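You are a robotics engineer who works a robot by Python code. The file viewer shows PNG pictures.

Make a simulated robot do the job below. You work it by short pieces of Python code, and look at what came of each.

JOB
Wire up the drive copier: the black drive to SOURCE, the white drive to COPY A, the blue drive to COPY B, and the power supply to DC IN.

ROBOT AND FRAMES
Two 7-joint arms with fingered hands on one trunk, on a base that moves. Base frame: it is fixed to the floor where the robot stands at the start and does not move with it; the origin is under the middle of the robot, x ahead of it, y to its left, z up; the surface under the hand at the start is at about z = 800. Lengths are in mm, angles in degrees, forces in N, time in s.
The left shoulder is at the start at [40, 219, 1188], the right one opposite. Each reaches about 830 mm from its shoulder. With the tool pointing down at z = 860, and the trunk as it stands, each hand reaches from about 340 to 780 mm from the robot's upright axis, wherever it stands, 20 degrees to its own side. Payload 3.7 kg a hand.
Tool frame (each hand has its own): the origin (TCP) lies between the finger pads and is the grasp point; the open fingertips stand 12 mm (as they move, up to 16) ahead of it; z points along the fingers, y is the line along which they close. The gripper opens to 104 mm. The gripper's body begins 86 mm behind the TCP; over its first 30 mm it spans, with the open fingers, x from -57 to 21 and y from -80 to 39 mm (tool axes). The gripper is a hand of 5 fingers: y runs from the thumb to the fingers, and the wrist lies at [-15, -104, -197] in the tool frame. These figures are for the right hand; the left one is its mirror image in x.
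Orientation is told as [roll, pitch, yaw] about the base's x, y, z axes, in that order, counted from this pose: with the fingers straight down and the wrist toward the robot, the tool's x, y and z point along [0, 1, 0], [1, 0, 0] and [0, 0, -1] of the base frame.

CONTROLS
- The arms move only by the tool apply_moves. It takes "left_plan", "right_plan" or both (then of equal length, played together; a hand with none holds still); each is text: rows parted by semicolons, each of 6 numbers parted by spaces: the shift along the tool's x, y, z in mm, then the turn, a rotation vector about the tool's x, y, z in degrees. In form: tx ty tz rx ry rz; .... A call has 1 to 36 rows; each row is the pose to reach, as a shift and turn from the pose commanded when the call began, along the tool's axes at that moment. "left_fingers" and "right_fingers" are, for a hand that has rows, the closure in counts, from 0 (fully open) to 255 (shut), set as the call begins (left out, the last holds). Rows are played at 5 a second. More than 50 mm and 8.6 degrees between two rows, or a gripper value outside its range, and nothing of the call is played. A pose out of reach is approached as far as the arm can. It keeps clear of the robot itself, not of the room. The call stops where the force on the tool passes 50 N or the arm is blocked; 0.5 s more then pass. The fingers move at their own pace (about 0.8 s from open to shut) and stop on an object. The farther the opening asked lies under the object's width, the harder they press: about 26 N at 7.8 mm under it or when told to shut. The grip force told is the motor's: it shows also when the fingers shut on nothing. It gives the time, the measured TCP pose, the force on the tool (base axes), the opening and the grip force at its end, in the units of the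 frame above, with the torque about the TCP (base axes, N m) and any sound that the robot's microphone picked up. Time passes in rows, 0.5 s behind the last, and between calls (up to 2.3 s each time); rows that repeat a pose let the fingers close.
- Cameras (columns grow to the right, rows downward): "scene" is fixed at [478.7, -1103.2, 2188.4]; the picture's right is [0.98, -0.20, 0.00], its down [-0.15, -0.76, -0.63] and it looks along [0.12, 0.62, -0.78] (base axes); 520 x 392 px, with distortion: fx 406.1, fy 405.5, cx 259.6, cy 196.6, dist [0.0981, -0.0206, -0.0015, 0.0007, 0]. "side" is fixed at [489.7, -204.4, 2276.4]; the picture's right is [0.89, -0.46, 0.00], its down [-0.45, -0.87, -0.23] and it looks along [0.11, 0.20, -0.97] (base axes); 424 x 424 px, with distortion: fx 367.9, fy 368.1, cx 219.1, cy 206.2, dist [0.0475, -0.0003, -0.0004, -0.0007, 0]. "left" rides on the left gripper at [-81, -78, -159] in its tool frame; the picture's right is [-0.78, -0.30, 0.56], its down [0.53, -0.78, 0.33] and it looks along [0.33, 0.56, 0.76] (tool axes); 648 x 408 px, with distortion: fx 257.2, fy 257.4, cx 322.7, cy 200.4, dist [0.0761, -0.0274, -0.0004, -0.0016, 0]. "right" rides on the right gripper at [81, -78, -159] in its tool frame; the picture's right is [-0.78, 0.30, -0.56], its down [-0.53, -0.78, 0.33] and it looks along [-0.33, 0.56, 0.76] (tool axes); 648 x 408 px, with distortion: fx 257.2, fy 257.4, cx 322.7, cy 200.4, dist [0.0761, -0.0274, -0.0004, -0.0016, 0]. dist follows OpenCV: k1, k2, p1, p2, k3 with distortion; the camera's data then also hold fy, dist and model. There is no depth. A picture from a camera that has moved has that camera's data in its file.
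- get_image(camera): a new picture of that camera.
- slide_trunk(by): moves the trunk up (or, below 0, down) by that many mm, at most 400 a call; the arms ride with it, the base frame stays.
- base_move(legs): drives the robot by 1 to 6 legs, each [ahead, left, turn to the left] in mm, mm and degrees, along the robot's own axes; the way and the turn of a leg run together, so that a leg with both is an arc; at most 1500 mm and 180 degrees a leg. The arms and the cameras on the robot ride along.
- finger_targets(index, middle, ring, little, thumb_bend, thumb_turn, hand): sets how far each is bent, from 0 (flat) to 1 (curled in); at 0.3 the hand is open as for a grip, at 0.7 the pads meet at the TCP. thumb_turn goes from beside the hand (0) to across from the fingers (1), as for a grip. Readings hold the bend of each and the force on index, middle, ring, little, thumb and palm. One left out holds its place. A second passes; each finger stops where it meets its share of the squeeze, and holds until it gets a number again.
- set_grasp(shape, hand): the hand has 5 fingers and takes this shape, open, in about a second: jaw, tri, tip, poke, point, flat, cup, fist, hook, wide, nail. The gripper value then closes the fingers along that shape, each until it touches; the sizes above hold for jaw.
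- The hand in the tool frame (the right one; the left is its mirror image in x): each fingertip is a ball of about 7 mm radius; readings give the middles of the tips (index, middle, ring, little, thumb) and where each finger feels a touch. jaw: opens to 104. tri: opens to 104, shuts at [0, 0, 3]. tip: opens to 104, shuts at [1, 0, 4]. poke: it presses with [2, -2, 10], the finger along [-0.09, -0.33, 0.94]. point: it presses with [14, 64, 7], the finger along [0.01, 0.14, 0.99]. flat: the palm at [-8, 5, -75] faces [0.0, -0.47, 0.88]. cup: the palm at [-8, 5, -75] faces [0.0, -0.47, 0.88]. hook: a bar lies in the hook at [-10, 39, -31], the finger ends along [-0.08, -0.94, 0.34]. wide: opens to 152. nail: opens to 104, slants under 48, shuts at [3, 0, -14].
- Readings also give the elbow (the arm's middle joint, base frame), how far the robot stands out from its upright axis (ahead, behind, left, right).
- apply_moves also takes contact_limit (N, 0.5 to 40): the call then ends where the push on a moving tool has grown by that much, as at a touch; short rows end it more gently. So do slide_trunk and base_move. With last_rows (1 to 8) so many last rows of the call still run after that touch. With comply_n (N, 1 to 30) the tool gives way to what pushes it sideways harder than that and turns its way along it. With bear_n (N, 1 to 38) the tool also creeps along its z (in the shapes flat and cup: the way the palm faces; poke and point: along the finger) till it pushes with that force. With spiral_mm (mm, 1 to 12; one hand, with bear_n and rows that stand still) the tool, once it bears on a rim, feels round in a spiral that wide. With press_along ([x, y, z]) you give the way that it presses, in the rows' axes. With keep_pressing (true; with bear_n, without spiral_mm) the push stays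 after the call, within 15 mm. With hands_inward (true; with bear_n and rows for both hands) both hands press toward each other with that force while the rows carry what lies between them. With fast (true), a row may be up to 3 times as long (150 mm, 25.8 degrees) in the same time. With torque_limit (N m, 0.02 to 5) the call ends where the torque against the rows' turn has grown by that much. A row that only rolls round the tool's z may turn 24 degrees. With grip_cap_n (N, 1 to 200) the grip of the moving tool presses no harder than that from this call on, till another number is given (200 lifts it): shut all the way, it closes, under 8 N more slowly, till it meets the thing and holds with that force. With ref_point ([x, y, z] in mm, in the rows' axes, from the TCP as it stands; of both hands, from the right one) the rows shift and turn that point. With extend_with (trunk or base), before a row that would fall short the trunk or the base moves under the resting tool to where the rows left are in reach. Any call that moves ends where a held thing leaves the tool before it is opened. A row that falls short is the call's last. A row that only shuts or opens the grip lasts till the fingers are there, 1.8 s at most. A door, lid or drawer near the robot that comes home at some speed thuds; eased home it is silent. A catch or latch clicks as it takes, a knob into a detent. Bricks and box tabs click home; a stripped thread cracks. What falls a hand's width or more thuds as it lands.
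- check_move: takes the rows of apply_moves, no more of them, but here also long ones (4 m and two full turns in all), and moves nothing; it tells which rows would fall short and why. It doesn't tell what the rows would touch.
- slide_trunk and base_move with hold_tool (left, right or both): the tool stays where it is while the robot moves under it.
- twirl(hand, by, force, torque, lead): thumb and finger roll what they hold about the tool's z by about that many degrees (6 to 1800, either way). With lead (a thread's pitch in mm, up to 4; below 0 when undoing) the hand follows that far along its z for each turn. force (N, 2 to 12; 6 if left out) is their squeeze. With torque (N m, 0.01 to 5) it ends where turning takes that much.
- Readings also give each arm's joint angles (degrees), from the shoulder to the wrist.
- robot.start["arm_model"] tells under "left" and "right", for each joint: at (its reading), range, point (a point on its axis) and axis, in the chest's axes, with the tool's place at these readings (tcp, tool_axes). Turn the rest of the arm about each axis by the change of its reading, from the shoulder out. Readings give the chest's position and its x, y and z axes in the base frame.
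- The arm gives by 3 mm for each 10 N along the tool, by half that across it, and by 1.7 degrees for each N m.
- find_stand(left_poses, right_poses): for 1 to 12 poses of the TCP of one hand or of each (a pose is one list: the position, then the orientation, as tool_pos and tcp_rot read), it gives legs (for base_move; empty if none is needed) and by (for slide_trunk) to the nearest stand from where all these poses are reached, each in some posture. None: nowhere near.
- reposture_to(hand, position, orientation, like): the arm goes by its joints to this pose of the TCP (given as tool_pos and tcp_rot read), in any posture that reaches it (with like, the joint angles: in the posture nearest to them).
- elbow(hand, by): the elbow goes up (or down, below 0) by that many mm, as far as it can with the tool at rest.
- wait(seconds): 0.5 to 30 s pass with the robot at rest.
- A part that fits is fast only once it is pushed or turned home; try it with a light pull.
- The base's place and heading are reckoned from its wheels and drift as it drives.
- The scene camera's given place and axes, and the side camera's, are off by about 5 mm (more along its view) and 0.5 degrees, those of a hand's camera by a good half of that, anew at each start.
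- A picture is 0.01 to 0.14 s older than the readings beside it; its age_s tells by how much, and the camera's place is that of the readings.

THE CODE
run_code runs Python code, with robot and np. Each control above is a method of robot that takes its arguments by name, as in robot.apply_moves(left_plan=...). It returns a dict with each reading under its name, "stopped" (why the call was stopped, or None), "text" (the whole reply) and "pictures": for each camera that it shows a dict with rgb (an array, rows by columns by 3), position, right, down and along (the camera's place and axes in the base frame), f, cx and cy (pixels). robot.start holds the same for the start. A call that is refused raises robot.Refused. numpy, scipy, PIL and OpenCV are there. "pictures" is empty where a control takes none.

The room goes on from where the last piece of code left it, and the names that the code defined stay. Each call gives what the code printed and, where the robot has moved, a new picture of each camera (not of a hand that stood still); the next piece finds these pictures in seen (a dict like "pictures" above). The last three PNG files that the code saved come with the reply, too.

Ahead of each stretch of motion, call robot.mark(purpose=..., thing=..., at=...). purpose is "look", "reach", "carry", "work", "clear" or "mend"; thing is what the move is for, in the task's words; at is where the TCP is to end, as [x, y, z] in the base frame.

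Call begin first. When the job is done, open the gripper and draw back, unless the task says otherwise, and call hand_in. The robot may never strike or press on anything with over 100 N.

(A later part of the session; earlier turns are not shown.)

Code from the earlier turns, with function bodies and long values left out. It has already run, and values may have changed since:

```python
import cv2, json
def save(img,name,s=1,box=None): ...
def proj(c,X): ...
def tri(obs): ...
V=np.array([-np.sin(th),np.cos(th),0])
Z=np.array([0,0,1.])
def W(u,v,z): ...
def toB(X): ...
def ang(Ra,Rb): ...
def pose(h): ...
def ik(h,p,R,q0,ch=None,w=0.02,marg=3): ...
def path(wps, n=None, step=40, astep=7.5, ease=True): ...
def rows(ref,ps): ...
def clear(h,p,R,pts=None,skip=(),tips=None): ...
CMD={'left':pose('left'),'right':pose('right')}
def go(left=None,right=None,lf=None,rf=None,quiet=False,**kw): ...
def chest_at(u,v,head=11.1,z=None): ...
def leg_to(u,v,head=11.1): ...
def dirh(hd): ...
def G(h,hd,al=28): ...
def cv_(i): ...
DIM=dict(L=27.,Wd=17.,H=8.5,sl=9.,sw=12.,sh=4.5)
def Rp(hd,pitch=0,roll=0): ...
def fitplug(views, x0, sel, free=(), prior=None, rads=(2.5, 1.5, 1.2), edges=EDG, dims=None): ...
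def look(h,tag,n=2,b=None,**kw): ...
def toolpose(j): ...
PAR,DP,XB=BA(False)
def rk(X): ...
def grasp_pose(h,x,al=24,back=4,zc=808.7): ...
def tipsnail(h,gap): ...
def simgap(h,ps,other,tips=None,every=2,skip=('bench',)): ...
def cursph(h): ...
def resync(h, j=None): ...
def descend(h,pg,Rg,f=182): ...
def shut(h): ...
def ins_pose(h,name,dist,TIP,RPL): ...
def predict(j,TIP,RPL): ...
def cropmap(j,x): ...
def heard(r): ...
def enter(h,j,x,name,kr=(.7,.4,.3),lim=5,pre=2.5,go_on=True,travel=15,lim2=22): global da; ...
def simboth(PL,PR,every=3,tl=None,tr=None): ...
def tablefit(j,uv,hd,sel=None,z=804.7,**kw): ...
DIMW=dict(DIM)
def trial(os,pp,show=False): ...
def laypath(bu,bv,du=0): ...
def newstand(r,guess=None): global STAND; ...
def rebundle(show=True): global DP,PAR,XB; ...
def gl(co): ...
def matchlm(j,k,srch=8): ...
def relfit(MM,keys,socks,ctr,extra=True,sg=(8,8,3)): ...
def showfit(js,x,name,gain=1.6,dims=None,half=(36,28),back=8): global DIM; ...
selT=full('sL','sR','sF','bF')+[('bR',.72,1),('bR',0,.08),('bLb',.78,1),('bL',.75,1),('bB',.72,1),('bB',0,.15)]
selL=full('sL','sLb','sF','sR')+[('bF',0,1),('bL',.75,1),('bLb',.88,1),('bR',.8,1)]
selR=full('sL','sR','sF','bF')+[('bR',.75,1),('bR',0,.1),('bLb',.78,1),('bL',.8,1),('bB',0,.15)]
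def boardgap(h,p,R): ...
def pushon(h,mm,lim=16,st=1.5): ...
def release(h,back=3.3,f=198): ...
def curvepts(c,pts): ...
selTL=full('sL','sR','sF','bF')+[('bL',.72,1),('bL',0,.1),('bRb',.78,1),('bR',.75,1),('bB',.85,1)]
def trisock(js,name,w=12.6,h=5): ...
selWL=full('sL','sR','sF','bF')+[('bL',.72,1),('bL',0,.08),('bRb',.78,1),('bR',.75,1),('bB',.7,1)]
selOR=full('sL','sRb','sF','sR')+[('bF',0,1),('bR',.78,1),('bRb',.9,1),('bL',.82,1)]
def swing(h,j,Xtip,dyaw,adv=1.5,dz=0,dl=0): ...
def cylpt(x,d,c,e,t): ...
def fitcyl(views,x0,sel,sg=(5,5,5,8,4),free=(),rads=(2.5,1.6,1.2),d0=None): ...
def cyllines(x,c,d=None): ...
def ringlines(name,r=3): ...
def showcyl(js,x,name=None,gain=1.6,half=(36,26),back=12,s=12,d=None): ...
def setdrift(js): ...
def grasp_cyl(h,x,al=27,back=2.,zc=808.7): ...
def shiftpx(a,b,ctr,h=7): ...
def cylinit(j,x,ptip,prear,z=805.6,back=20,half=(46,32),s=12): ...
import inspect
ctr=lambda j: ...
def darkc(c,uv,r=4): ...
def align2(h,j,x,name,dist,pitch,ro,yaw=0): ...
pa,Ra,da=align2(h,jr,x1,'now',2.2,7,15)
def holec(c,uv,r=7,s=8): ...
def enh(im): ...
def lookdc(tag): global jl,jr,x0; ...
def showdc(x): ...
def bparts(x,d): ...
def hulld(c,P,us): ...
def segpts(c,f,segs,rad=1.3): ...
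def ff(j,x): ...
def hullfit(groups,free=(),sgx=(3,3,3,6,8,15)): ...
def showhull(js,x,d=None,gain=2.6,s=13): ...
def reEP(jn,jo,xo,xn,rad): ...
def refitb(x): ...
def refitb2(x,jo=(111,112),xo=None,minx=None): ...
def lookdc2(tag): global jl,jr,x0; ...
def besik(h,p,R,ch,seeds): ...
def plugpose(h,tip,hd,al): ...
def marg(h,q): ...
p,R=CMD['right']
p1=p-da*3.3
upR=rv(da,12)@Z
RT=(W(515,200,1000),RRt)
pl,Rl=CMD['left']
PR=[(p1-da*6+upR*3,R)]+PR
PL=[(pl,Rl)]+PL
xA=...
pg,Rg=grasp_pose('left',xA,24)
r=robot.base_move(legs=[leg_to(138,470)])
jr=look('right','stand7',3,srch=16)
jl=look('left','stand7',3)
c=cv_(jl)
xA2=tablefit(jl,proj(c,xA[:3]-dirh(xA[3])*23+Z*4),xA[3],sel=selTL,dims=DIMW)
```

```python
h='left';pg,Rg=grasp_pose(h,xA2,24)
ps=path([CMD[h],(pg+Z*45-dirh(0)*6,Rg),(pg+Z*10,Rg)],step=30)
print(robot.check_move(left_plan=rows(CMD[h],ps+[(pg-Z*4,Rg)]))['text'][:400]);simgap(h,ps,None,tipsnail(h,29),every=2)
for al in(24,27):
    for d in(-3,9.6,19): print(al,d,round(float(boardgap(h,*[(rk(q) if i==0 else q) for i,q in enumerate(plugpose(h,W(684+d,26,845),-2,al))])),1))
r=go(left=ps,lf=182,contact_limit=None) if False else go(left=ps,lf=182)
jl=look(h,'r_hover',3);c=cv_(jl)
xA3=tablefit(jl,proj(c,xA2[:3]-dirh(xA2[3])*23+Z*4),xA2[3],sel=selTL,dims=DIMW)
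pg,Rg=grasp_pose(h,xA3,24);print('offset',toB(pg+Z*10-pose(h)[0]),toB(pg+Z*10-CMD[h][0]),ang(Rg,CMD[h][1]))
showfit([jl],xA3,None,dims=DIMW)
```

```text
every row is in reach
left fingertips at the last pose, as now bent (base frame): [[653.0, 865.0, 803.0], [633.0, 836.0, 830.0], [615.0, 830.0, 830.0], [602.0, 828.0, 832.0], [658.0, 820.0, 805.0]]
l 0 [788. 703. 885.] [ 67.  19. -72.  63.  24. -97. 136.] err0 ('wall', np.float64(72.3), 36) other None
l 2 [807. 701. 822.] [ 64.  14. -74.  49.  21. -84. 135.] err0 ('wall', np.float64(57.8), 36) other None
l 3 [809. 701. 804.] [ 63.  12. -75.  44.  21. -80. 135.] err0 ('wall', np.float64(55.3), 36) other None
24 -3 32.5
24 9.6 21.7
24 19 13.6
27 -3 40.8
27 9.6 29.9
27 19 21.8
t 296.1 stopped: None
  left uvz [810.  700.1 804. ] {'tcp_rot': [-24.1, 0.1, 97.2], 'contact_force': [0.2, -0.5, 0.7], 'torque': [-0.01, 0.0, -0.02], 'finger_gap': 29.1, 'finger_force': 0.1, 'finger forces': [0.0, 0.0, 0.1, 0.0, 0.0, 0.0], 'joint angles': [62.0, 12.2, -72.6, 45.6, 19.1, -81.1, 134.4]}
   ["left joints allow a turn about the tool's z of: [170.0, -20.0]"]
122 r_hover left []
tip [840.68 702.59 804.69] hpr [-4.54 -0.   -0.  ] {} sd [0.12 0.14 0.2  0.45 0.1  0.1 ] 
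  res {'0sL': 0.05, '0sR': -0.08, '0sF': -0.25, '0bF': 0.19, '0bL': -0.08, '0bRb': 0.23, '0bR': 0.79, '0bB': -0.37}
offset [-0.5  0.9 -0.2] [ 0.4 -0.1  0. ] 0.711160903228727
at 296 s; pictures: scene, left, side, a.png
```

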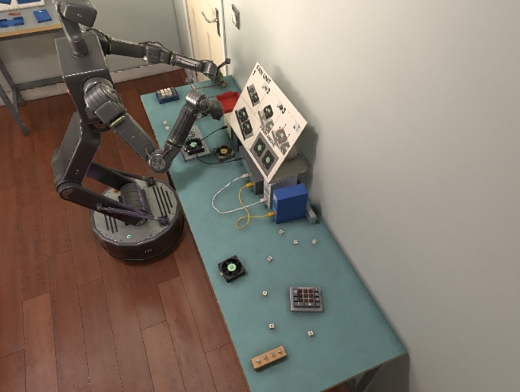

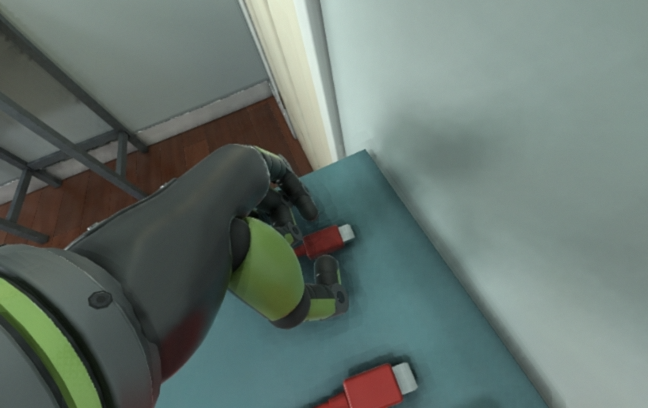

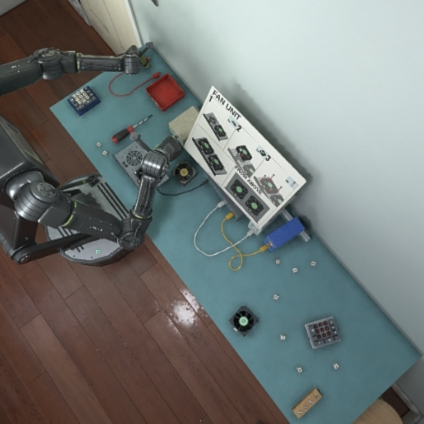

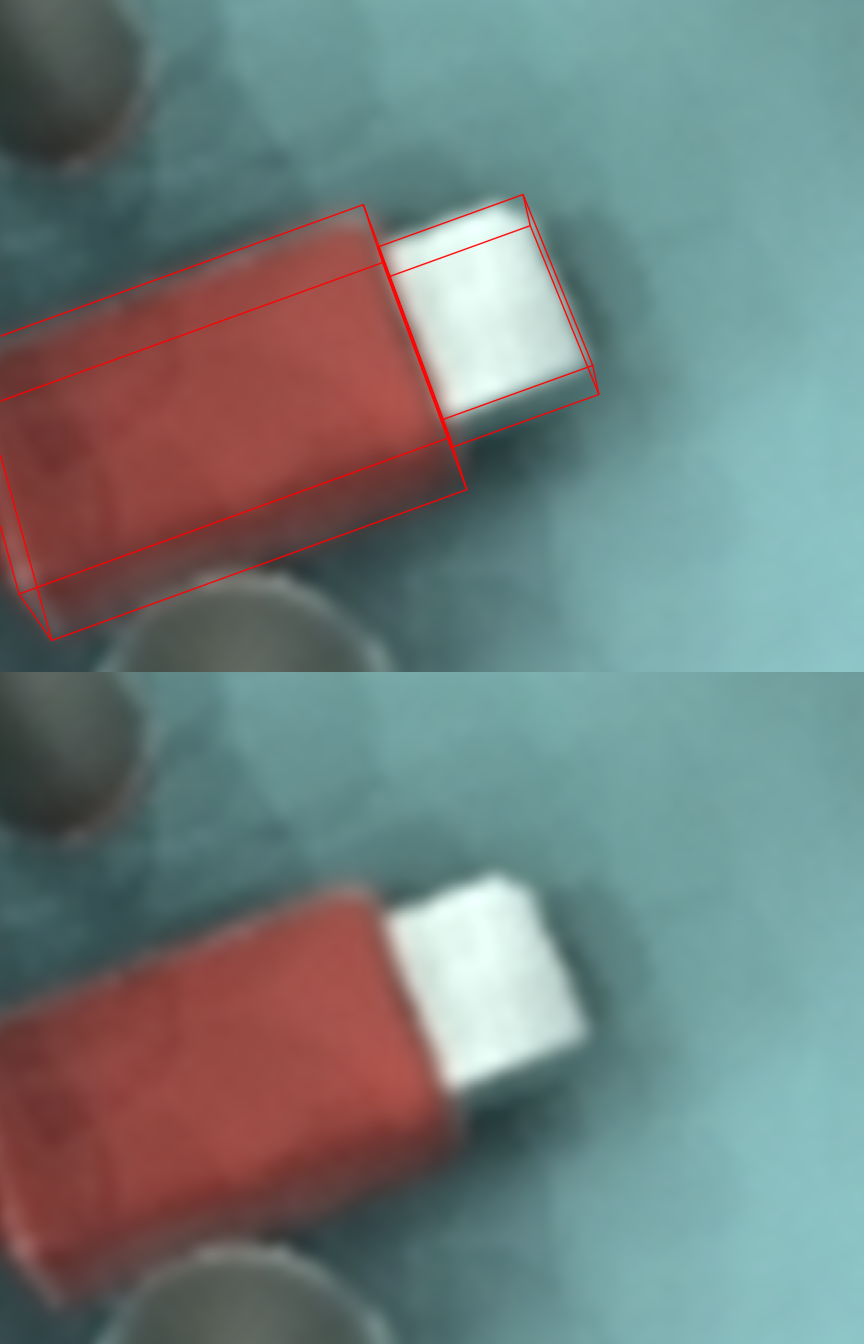

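```python
pg=pg+V*.4
r=descend(h,pg,Rg);r=shut(h)
jl=look(h,'r_grip',3);c=cv_(jl)
xA4=fitplug([c],xA3,[selWL],prior=(xA3,[3,3,1,5,3,3]),dims=DIMW);showfit([jl],xA4,None,dims=DIMW)
pt,Rt_=toolpose(jl);TIPr=Rt_.T@(xA4[:3]-pt);RPLr=Rt_.T@Rp(*xA4[3:6]);print(TIPr)
```

```text
t 298.0 stopped: stopped in row 7 (left hand): the force on the tool changed by as much as was asked; the commanded pose now lies on the row's line, as far along as the tool got
  left uvz [810.6 700.5 794.2] {'tcp_rot': [-24.1, 0.0, 96.7], 'contact_force': [0.6, -0.7, 1.0], 'torque': [-0.06, -0.01, 0.04], 'finger_gap': 29.5, 'finger_force': 0.0, 'finger forces': [0.1, 0.0, 0.1, 0.0, 0.5, 0.1], 'joint angles': [61.4, 11.6, -72.6, 43.7, 18.6, -79.2, 134.2]}
   ["left joints allow a turn about the tool's z of: [170.0, -20.0]", "stopped in row 7 (left hand): the force on the tool changed by as much as was asked; the commanded pose now lies on the row's line, as far along as the tool got"]
[[-2.1, 22.4, -14.9], [7.2, -3.9, -46.5], [25.0, -7.2, -54.9], [35.8, -8.3, -62.0], [-1.8, -23.1, -14.3]] ['left_touch: [-, -, -, -, [2.4, -25.6, -6.4]]']
[0.9, 0.0, 0.0, 0.0, 1.5, 0.0] ['left_touch: [[2.7, 16.7, -7.3], -, -, -, [2.2, -24.9, -8.1]]']
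t 300.0 stopped: None
  left uvz [809.5 700.6 794.3] {'tcp_rot': [-24.1, -0.1, 96.7], 'contact_force': [-0.5, -0.3, 3.4], 'torque': [0.05, 0.0, 0.02], 'finger_gap': 10.6, 'finger_force': 25.7, 'finger forces': [26.4, 0.1, 0.1, 0.0, 24.7, 0.0], 'joint angles': [61.3, 11.5, -72.6, 43.6, 18.5, -79.2, 134.2]}
   ["left joints allow a turn about the tool's z of: [170.0, -20.0]"]
[[-3.4, 12.2, -13.2], [7.4, -3.7, -52.6], [24.7, -7.5, -60.2], [35.2, -7.8, -66.3], [-3.4, -16.8, -15.8]] ['left_touch: [[0.2, 7.4, -7.5], -, -, -, [-0.4, -10.1, -8.6]]']
123 r_grip left []
tip [840.79 701.74 804.91] hpr [-0.19 -3.31 -0.07] {} sd [0.13 0.41 0.77 0.9  1.7  1.04] 
  res {'0sL': 0.07, '0sR': -0.17, '0sF': -0.05, '0bF': 0.13, '0bL': -0.04, '0bRb': 0.07, '0bR': 0.59, '0bB': -0.51}
[-25.4   0.5   0.9]
at 300 s; pictures: scene, left, side, a.png
```

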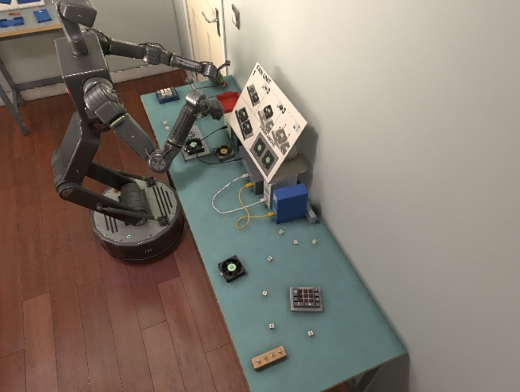

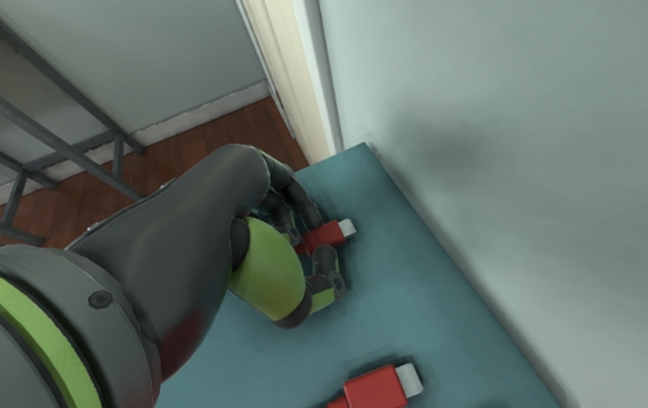

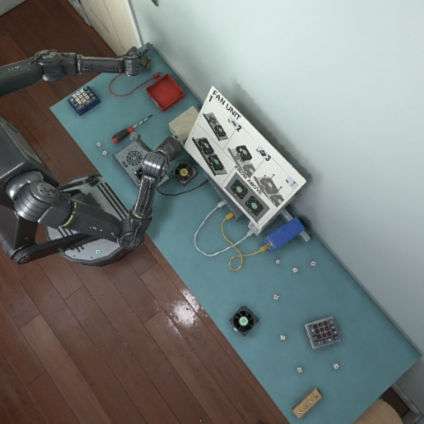

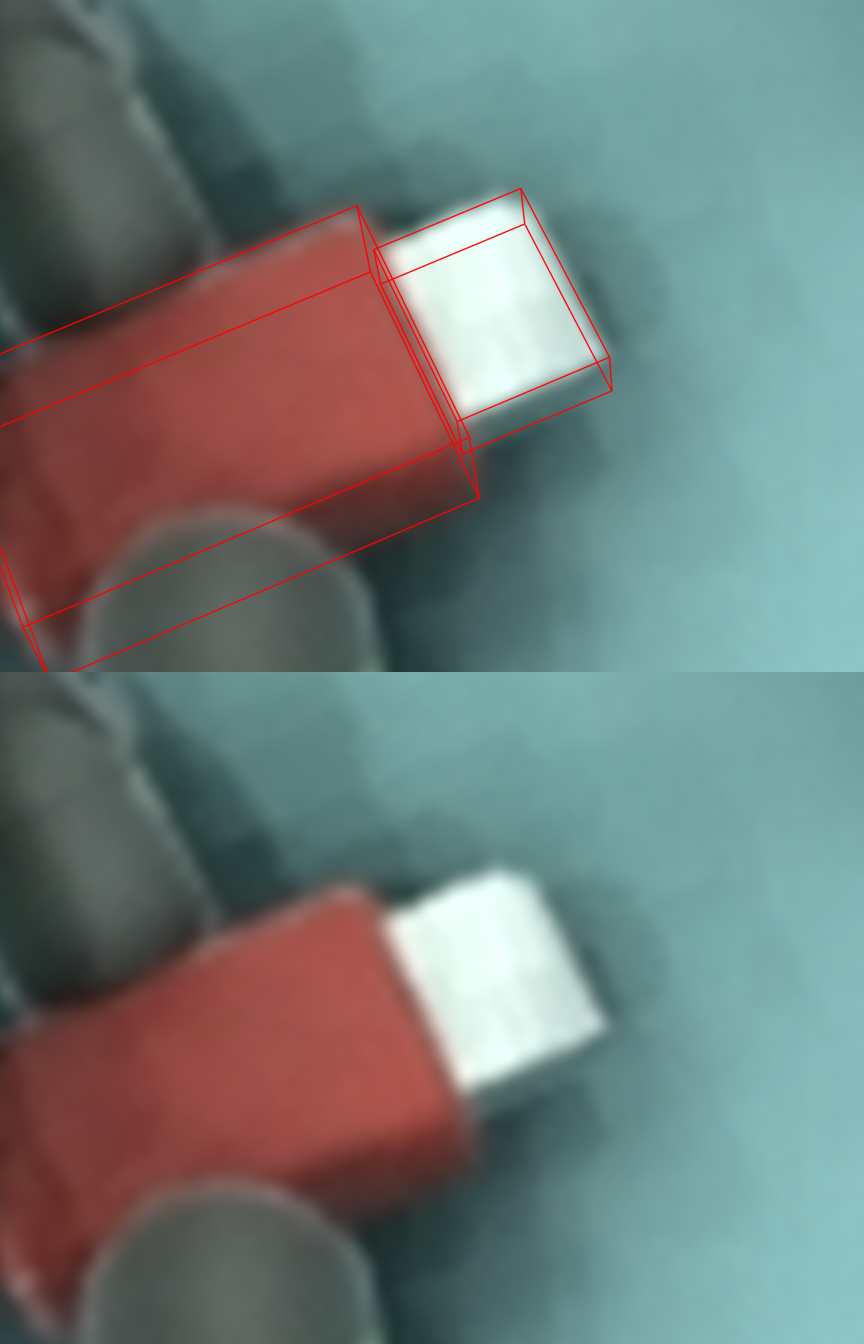

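```python
p,R=CMD[h]
wp=[(p+Z*16,R),(W(785,698,870),G(h,-4,27)),(W(735,690,1020),G(h,-5,40)),(W(705,680,1170),G(h,-12,54)),(W(695,672,1270),G(h,-40,62)),(W(690,668,1335),G(h,-100,68))]
ps=[(p+Z*7,R),(p+Z*16,R)]+path(wp,step=34,astep=7)
print(len(ps));q=simgap(h,ps,cursph('right'),tipsnail(h,11),every=3)
print(robot.check_move(left_plan=rows(CMD[h],ps))['text'][:500])
for (u,v,hd) in[(66,100,-3),(65,-20,-7)]:
    q,e,pts=ik(h,W(625,403,1335),G(h,-100,68),q,chest_at(u,v,11.1+hd));print(q.round(),e)
for X,hd,al in[((620,385,1280),-100,68),((600,290,1130),-100,60),((570,170,980),-85,40),((570,70,900),-45,26),((630,28,850),-2,24)]:
    q,e,pts=ik(h,W(*X),G(h,hd,al),q,chest_at(65,-20,4.1));print(X,q.round(),round(e),clear(h,W(*X),G(h,hd,al),pts,('bench',),tipsnail(h,11)))
```

```text
29
l 0 [810. 701. 801.] [ 62.  12. -72.  44.  19. -80. 134.] err0 ('wall', np.float64(56.1), 36) other 322
l 3 [790. 699. 856.] [ 63.  19. -71.  63.  19. -91. 136.] err0 ('wall', np.float64(82.2), 36) other 313
l 6 [758. 694. 944.] [  65.   28.  -69.   87.   19. -104.  141.] err0 ('wall', np.float64(131.1), 12) other 314
l 9 [ 732.  689. 1034.] [  70.   33.  -67.  102.   20. -112.  143.] err0 ('wall', np.float64(158.8), 12) other 293
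l 12 [ 711.  683. 1129.] [  85.   39.  -73.  112.   30. -112.  149.] err0 ('wall', np.float64(179.7), 12) other 302
l 15 [ 700.  677. 1210.] [  90.   45.  -66.  118.   35. -103.  142.] err0 ('wall', np.float64(188.6), 12) other 350
l 18 [ 695.  672. 1270.] [ 91.  54. -58. 117.  47. -83. 127.] err0 ('wall', np.float64(189.2), 12) other 419
l 21 [ 692.  670. 1302.] [ 89.  58. -51. 108.  68. -65. 104.] err0 ('wall', np.float64(182.0), 13) other 421
l 24 [ 691.  669. 1325.] [ 87.  55. -44.  92.  93. -63.  73.] err0 ('wall', np.float64(170.5), 15) other 419
l 27 [ 690.  668. 1335.] [ 87.  47. -39.  73. 110. -73.  48.] err0 ('wall', np.float64(149.5), 3) other 414
l 28 [ 690.  668. 1335.] [ 87.  45. -38.  70. 112. -76.  44.] err0 ('wall', np.float64(145.2), 3) other 412
every row is in reach
left fingertips at the last pose, as now bent (base frame): [[560.0, 801.0, 1341.0], [543.0, 841.0, 1345.0], [540.0, 855.0, 1333.0], [539.0, 865.0, 1325.0], [532.0, 802.0, 1343.0]]
[ 91.  52. -35.  54. 115. -89.  31.] 0.007650507295232777
[ 115.   50.  -44.    8.  104. -107.    5.] 10.070348241692715
(620, 385, 1280) [  92.   60.  -38.   35.  118. -100.   13.] 0 ('wall', np.float64(215.2), 3)
(600, 290, 1130) [ 60.  79. -49.  81. 139. -62.   8.] 0 ('board', np.float64(151.5), 12)
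(570, 170, 980) [ 40.  78. -48. 119.  66. -37.  70.] 0 ('board', np.float64(79.4), 13)
(570, 70, 900) [  44.   36.  -61.  120.   12. -102.  120.] 0 ('oldfan', np.float64(85.9), 21)
(630, 28, 850) [  36.   -8.  -32.   75.  -33. -112.  121.] 0 ('wplugA', np.float64(34.2), 28)
at 300 s; pictures: scene, side
```

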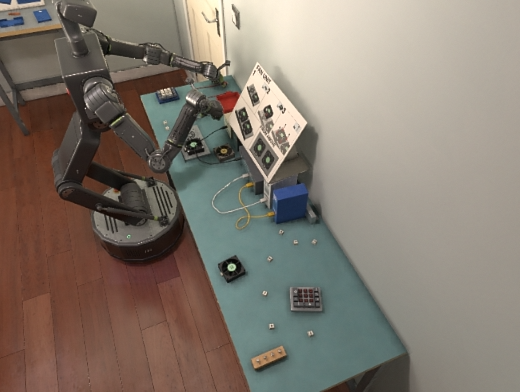

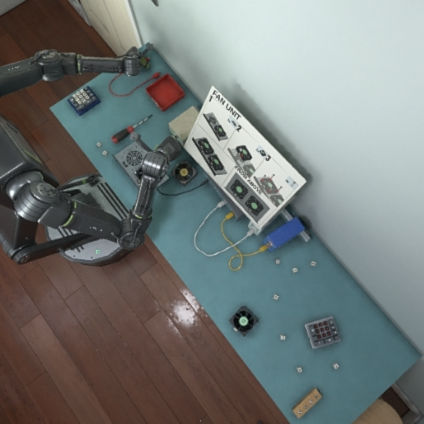

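```python
wp=[(p+Z*16,R),(W(785,698,870),G(h,-5,28)),(W(738,690,1020),G(h,-12,43)),(W(710,680,1170),G(h,-27,56)),(W(697,672,1270),G(h,-55,63)),(W(690,668,1335),G(h,-100,68))]
ps=[(p+Z*7,R),(p+Z*16,R)]+path(wp,step=30,astep=6)
print(len(ps),robot.check_move(left_plan=rows(CMD[h],ps))['text'][:60])
robot.mark(purpose='carry',thing='red cable',at=[float(v) for v in ps[-1][0]])
r=go(left=ps);print(heard(r))
jr=look('right','r_up',1);jl=look('left','r_up',1)
save(np.vstack([cv2.resize(cv_(j)['rgb'],None,fx=2,fy=2,interpolation=cv2.INTER_CUBIC) for j in(jl,jr)]),'a.png')
```

```text
30 every row is in reach
left fingertips at the last pose, as n
t 307.2 stopped: None
  left uvz [ 690.9  670.7 1333.2] {'tcp_rot': [-68.1, 0.1, 0.8], 'contact_force': [0.2, -0.3, -1.7], 'torque': [0.02, -0.02, 0.02], 'finger_gap': 9.3, 'finger_force': 11.9, 'finger forces': [12.4, 0.0, 0.1, 0.0, 12.4, 0.0], 'joint angles': [83.2, 42.1, -29.5, 70.9, 105.8, -79.6, 45.2]}
   ["left joints allow a turn about the tool's z of: [80.0, -70.0]"]
[]
124 r_up right ['pfan 1.00']
  pnp 124 [-0.2   0.41  0.03  0.04  0.02 -0.  ] {'pfan': 0.02}
125 r_up left ['kp0 0.72-', 'ofan 0.97', 'pfan 0.96']
  pnp 125 [ 0.24 -0.37  0.19 -0.12 -0.03  0.05] {'ofan': 0.1, 'pfan': 0.13}
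at 309 s; pictures: scene, left, side, a.png
```

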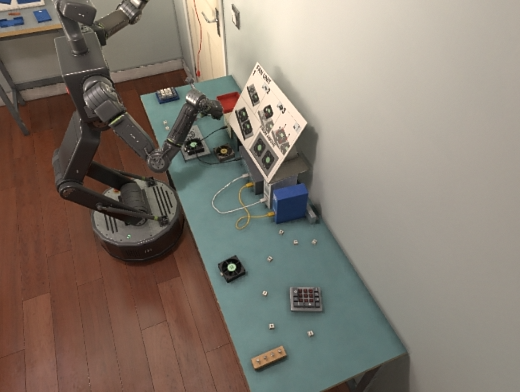

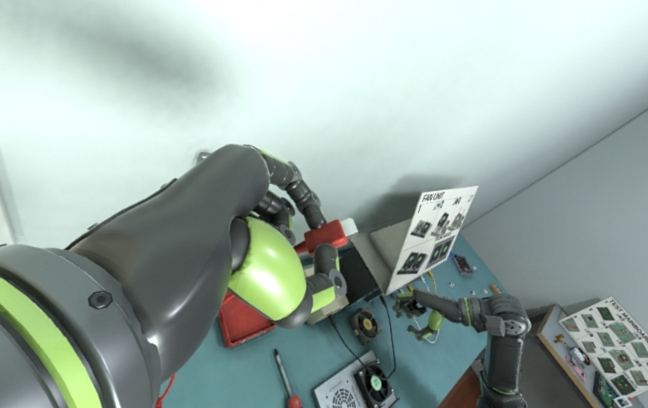

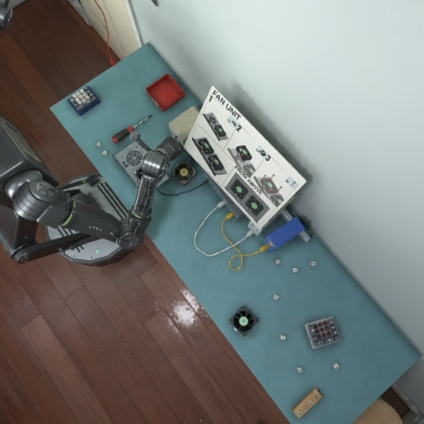

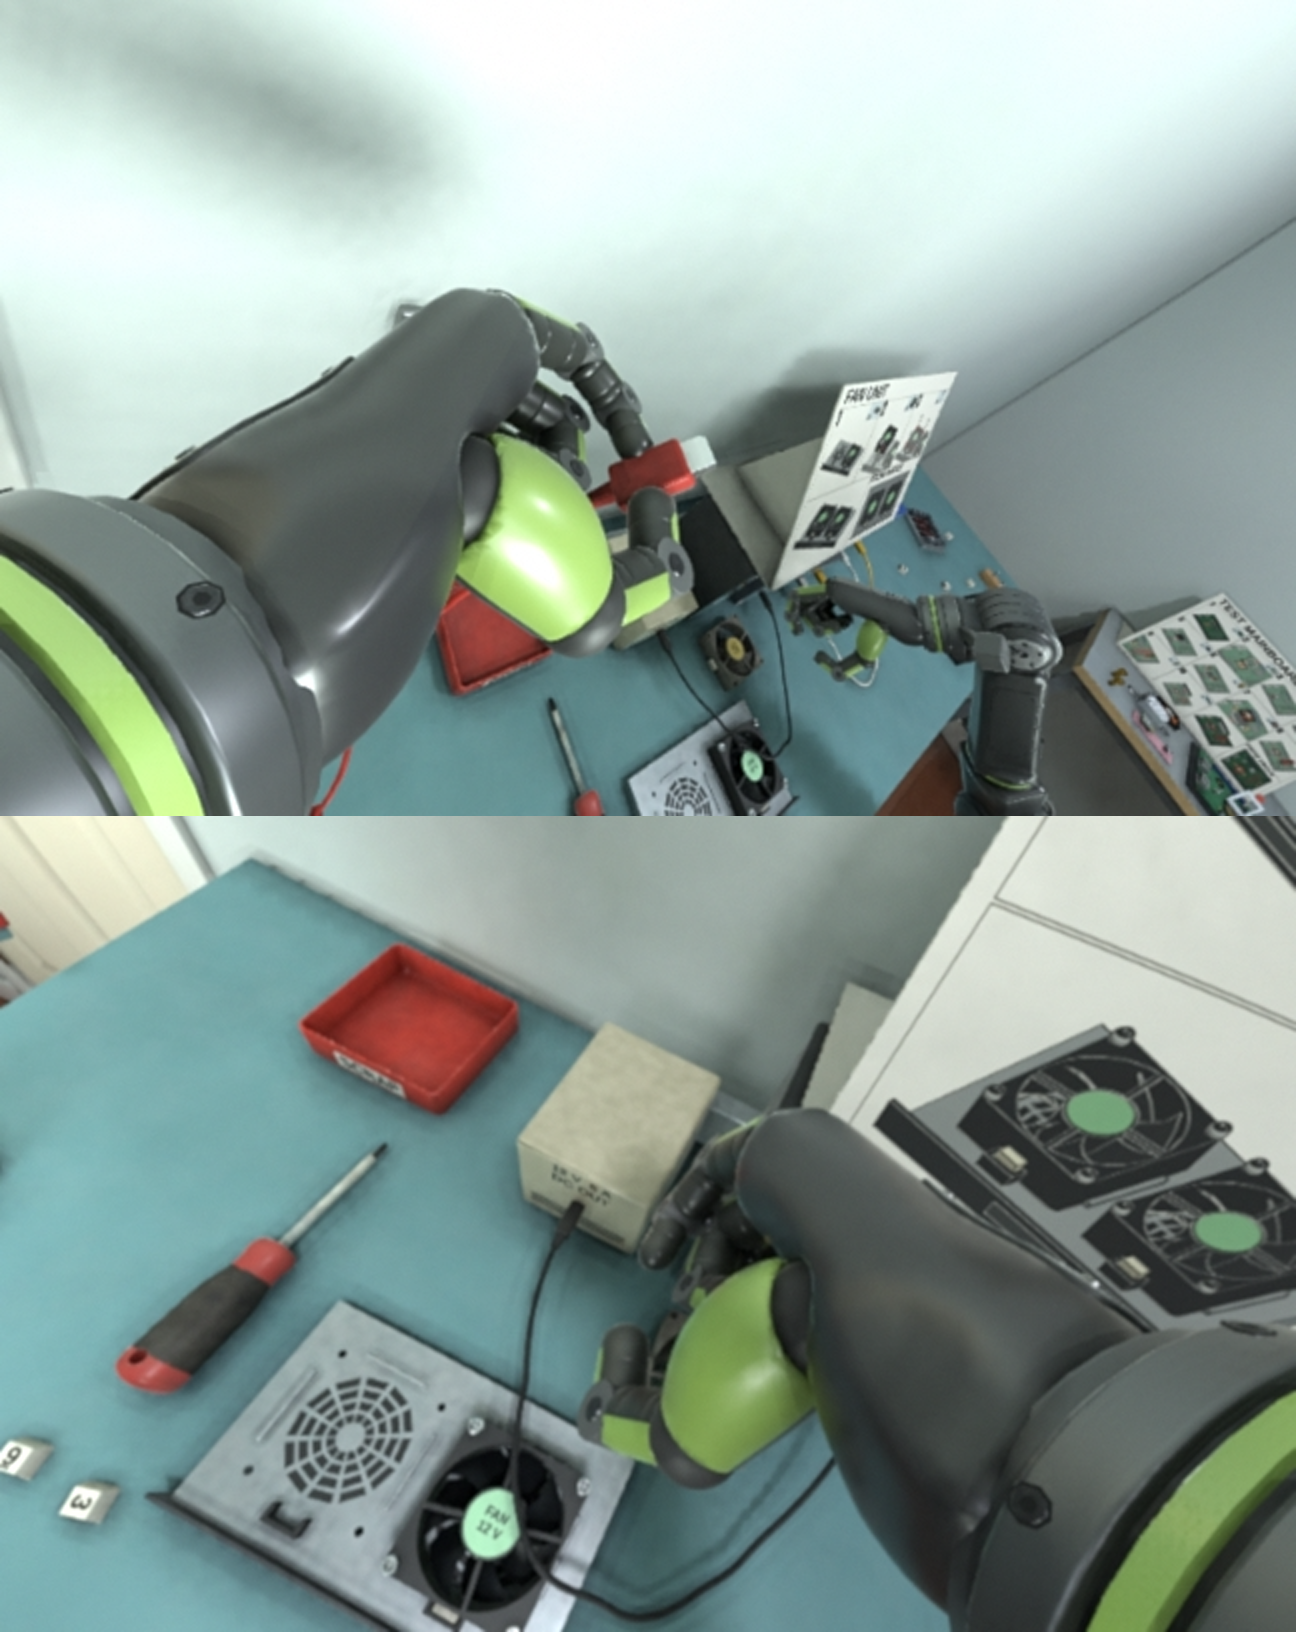

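```python
fr=[]
for i in range(3):
    a=robot.get_image(camera='scene');b=robot.get_image(camera='side');print(a.get('time'),[l for l in b['text'].split('\n')][:2])
    a=a['pictures']['scene'];b=b['pictures']['side']
    fr.append(np.vstack([cv2.resize(a['rgb'][0:100,160:240],None,fx=7,fy=7,interpolation=cv2.INTER_CUBIC),cv2.resize(b['rgb'][0:90,70:150],None,fx=7,fy=7,interpolation=cv2.INTER_CUBIC)]))
save(np.hstack(fr),'b.png')
x0=predict(jl,TIPr,RPLr);xx=fitplug([cv_(jl)],x0,[selWL],prior=(x0,[2,2,2,5,5,5]),dims=DIMW);print(x0[3:],toB(x0[:3]));showfit([jl],xx,None,gain=1.1,dims=DIMW)
```

```text
None ['taken']
None ['taken']
None ['taken']
tip [ 696.24  662.92 1359.16] hpr [-99.3   48.42  -3.95] {} sd [0.38 0.55 0.58 1.26 1.55 1.58] 
  res {'0sL': 0.52, '0sR': -0.02, '0sF': -0.07, '0bF': 0.04, '0bL': -0.01, '0bRb': -0.16, '0bR': 1.56, '0bB': 0.04}
[-94.7  40.6  -4. ] [ 697.5  662.8 1356.7]
at 311 s; pictures: b.png, a.png
```

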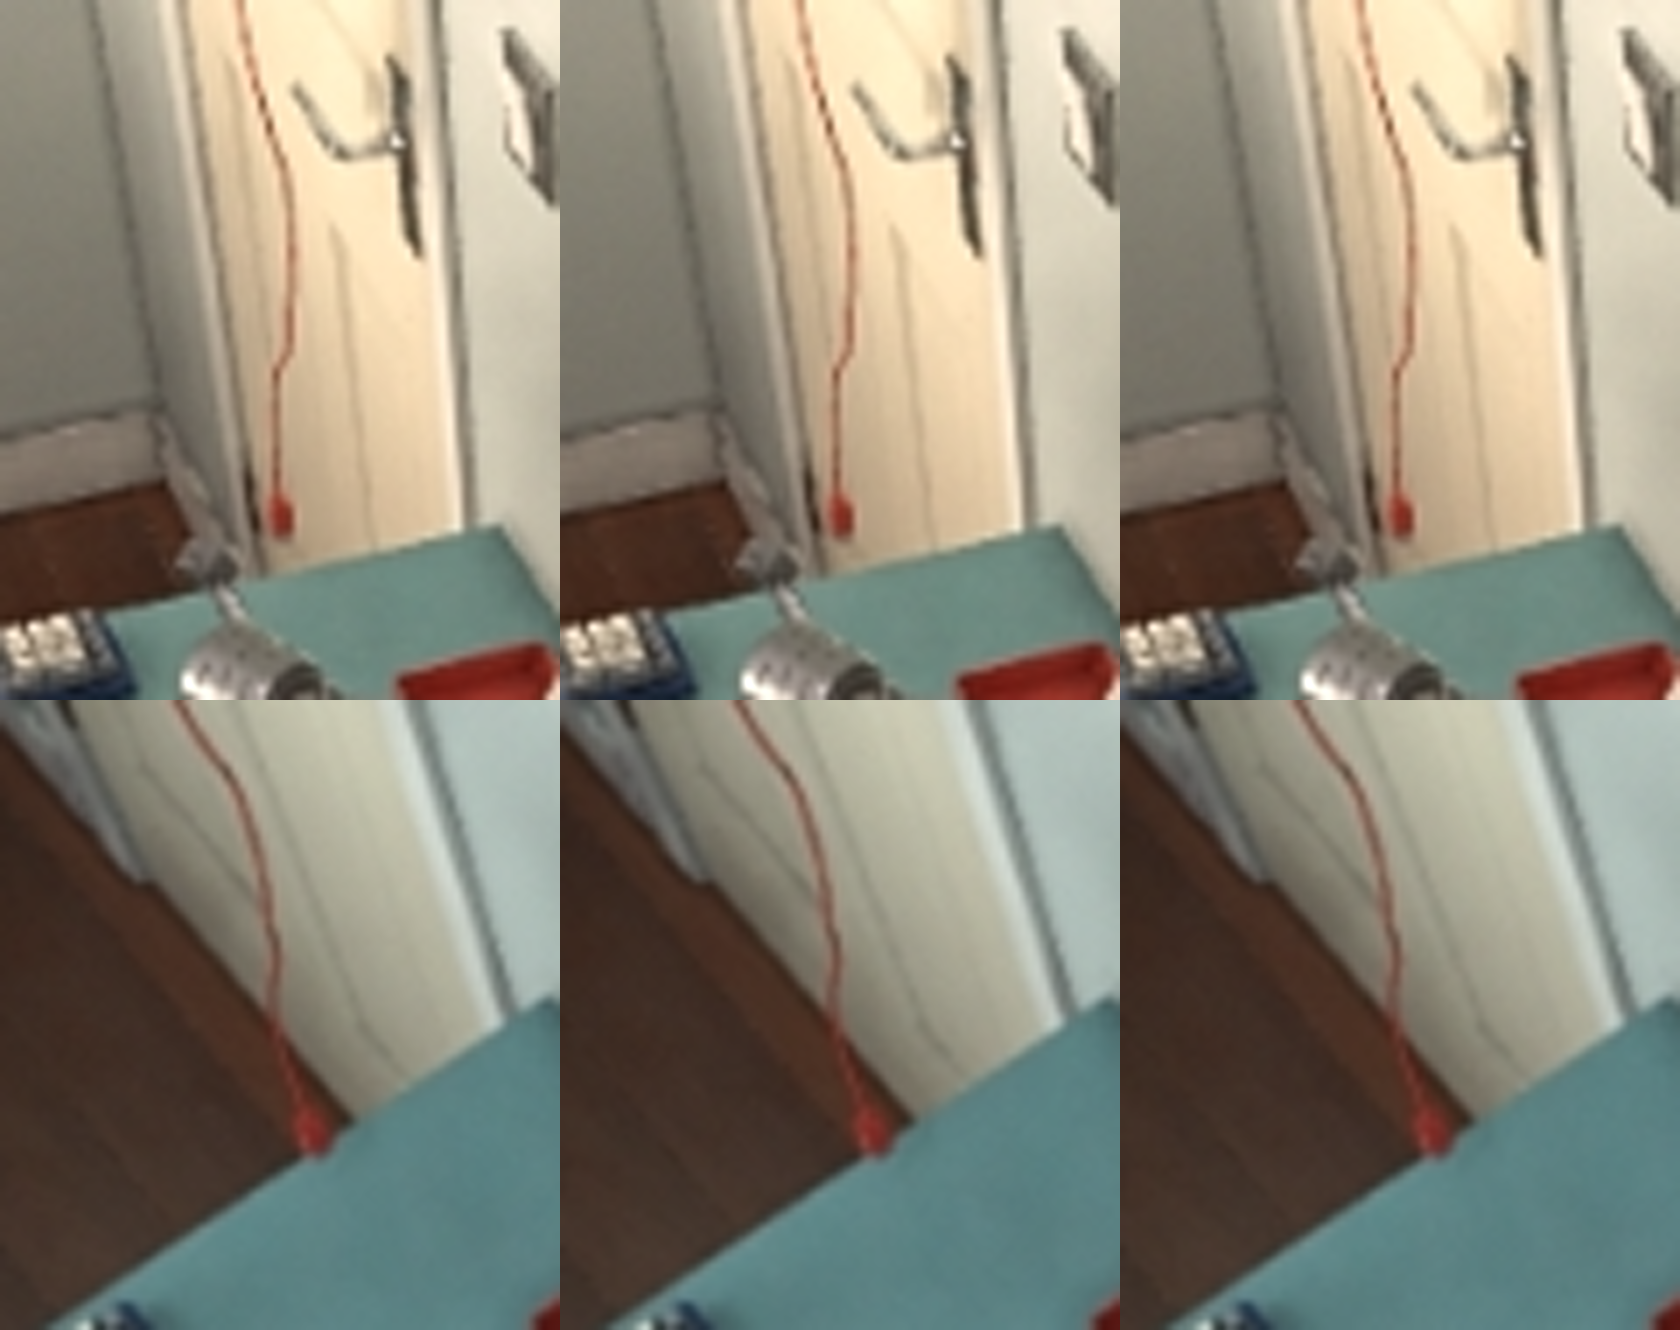

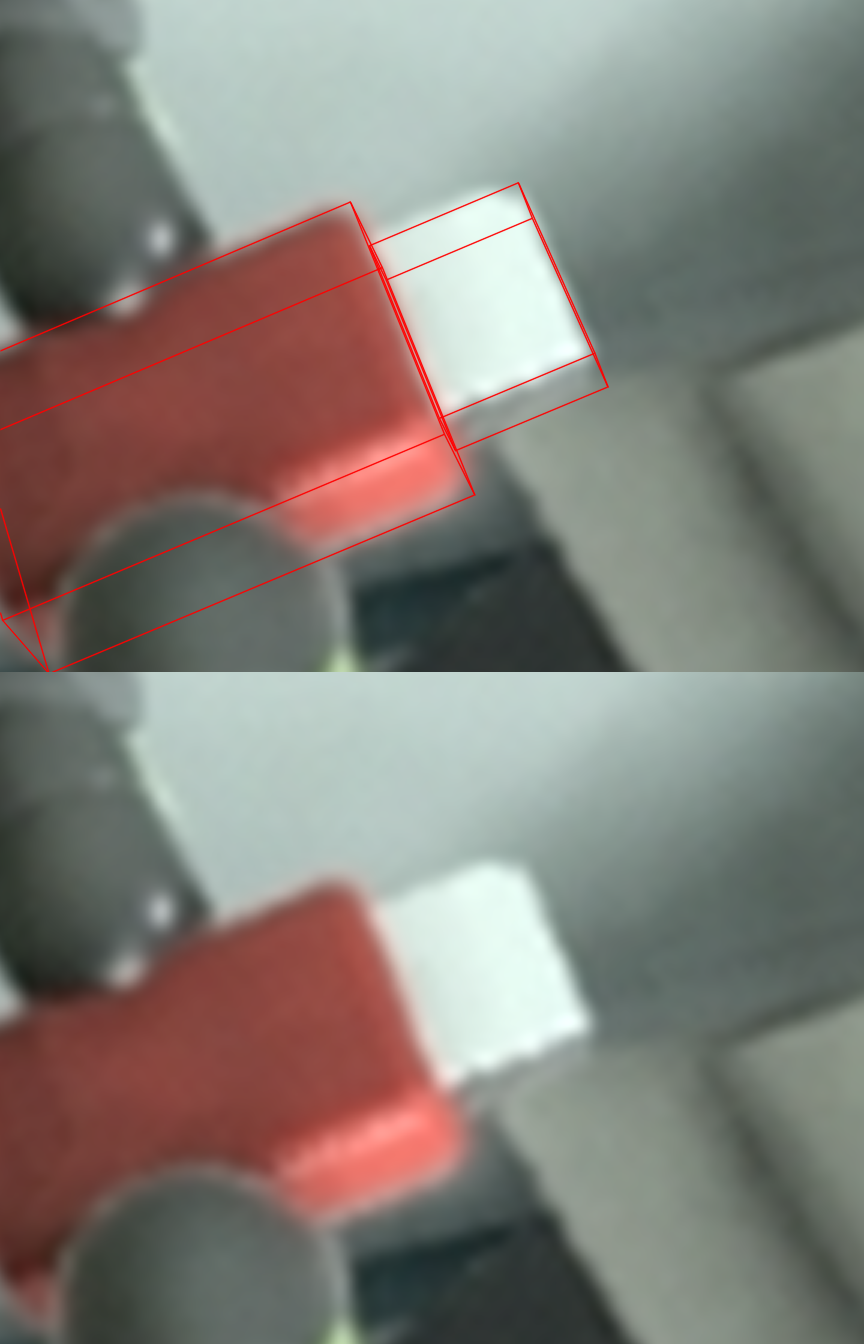

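```python
XBh,e=tri([(a,(160+281/7-.5,517/7-.5)),(b,(70+314/7-.5,435/7-.5))]);print(toB(XBh),e)
XBh2,e=tri([(a,(160+281/7-.5,517/7-.5)),(b,(70+314/7-.5,435/7-.5)),(cv_(jr),(-1,51))]);print(toB(XBh2),e)
print('side/scene check on old fan',toB(XB['ofan']),proj(b,XB['ofan']),proj(a,XB['ofan']))
print('TCP true',toB(toolpose(jl)[0]))
save(cv2.resize(cv_(jr)['rgb'][0:110,0:60],None,fx=8,fy=8,interpolation=cv2.INTER_CUBIC),'a.png')
```

```text
[688.5 730.6 882.7] [1. 1.]
[685.7 740.7 872.4] [ 6.9  4.2 10.3]
side/scene check on old fan [635.1 176.4 825. ] [185.2 171.5] [224.9 150.5]
TCP true [ 698.8  673.  1333.5]
at 311 s; pictures: a.png
```

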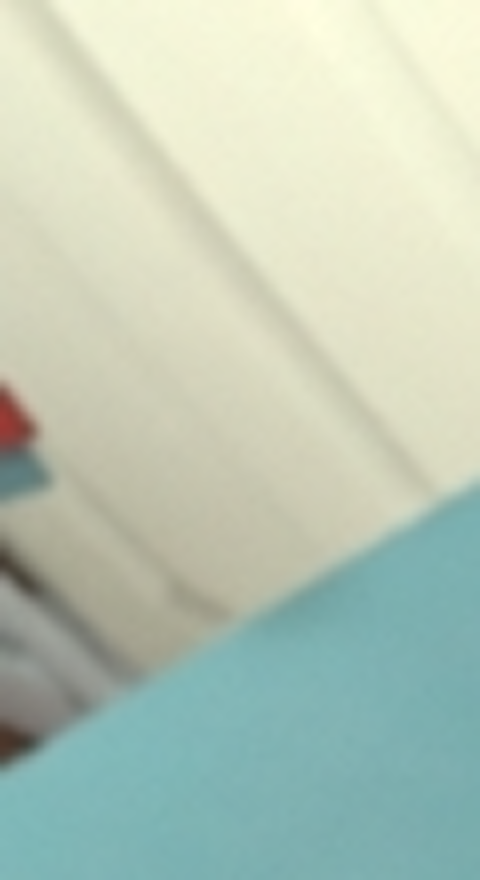

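```python
tgt=CMD['left'][0]+W(-60,-286,0)
robot.mark(purpose='carry',thing='red cable',at=[float(v) for v in tgt])
r=robot.base_move(legs=[leg_to(72.5,183)]);newstand(r)
jl=look('left','stand8',2,srch=16);jr=look('right','stand8',2,srch=16);setdrift([jl,jr])
save(np.vstack([cv2.resize(cv_(j)['rgb'],None,fx=2,fy=2,interpolation=cv2.INTER_CUBIC) for j in(jl,jr)]),'a.png')
```

```text
stand 8 [ 77.4 186.1   0. ] [40.1, 197.5, 11.3] None []
126 stand8 left ['kp0 0.82-', 'kpnum 0.83-', 'nfan 0.74-', 'ofan 0.98']
  pnp 126 [-0.41 -0.56  0.19 -0.25  0.08 -0.06] {'ofan': 0.08}
127 stand8 right ['ofan 0.99', 'pfan 0.96', 'kdata 0.98']
  pnp 127 [-0.23 -2.57 -0.49 -0.14  0.15 -0.12] {'ofan': 0.14, 'pfan': 0.05, 'kdata': 0.29}
drift [ 5.1  3.  -0.2] {126: array([-0.1, -0. ,  0. , -0. ,  0. , -0. ]), 127: array([ 0.1,  0.1, -0.5, -0. , -0. , -0. ])}
at 317 s; pictures: scene, right, left, side, a.png
```

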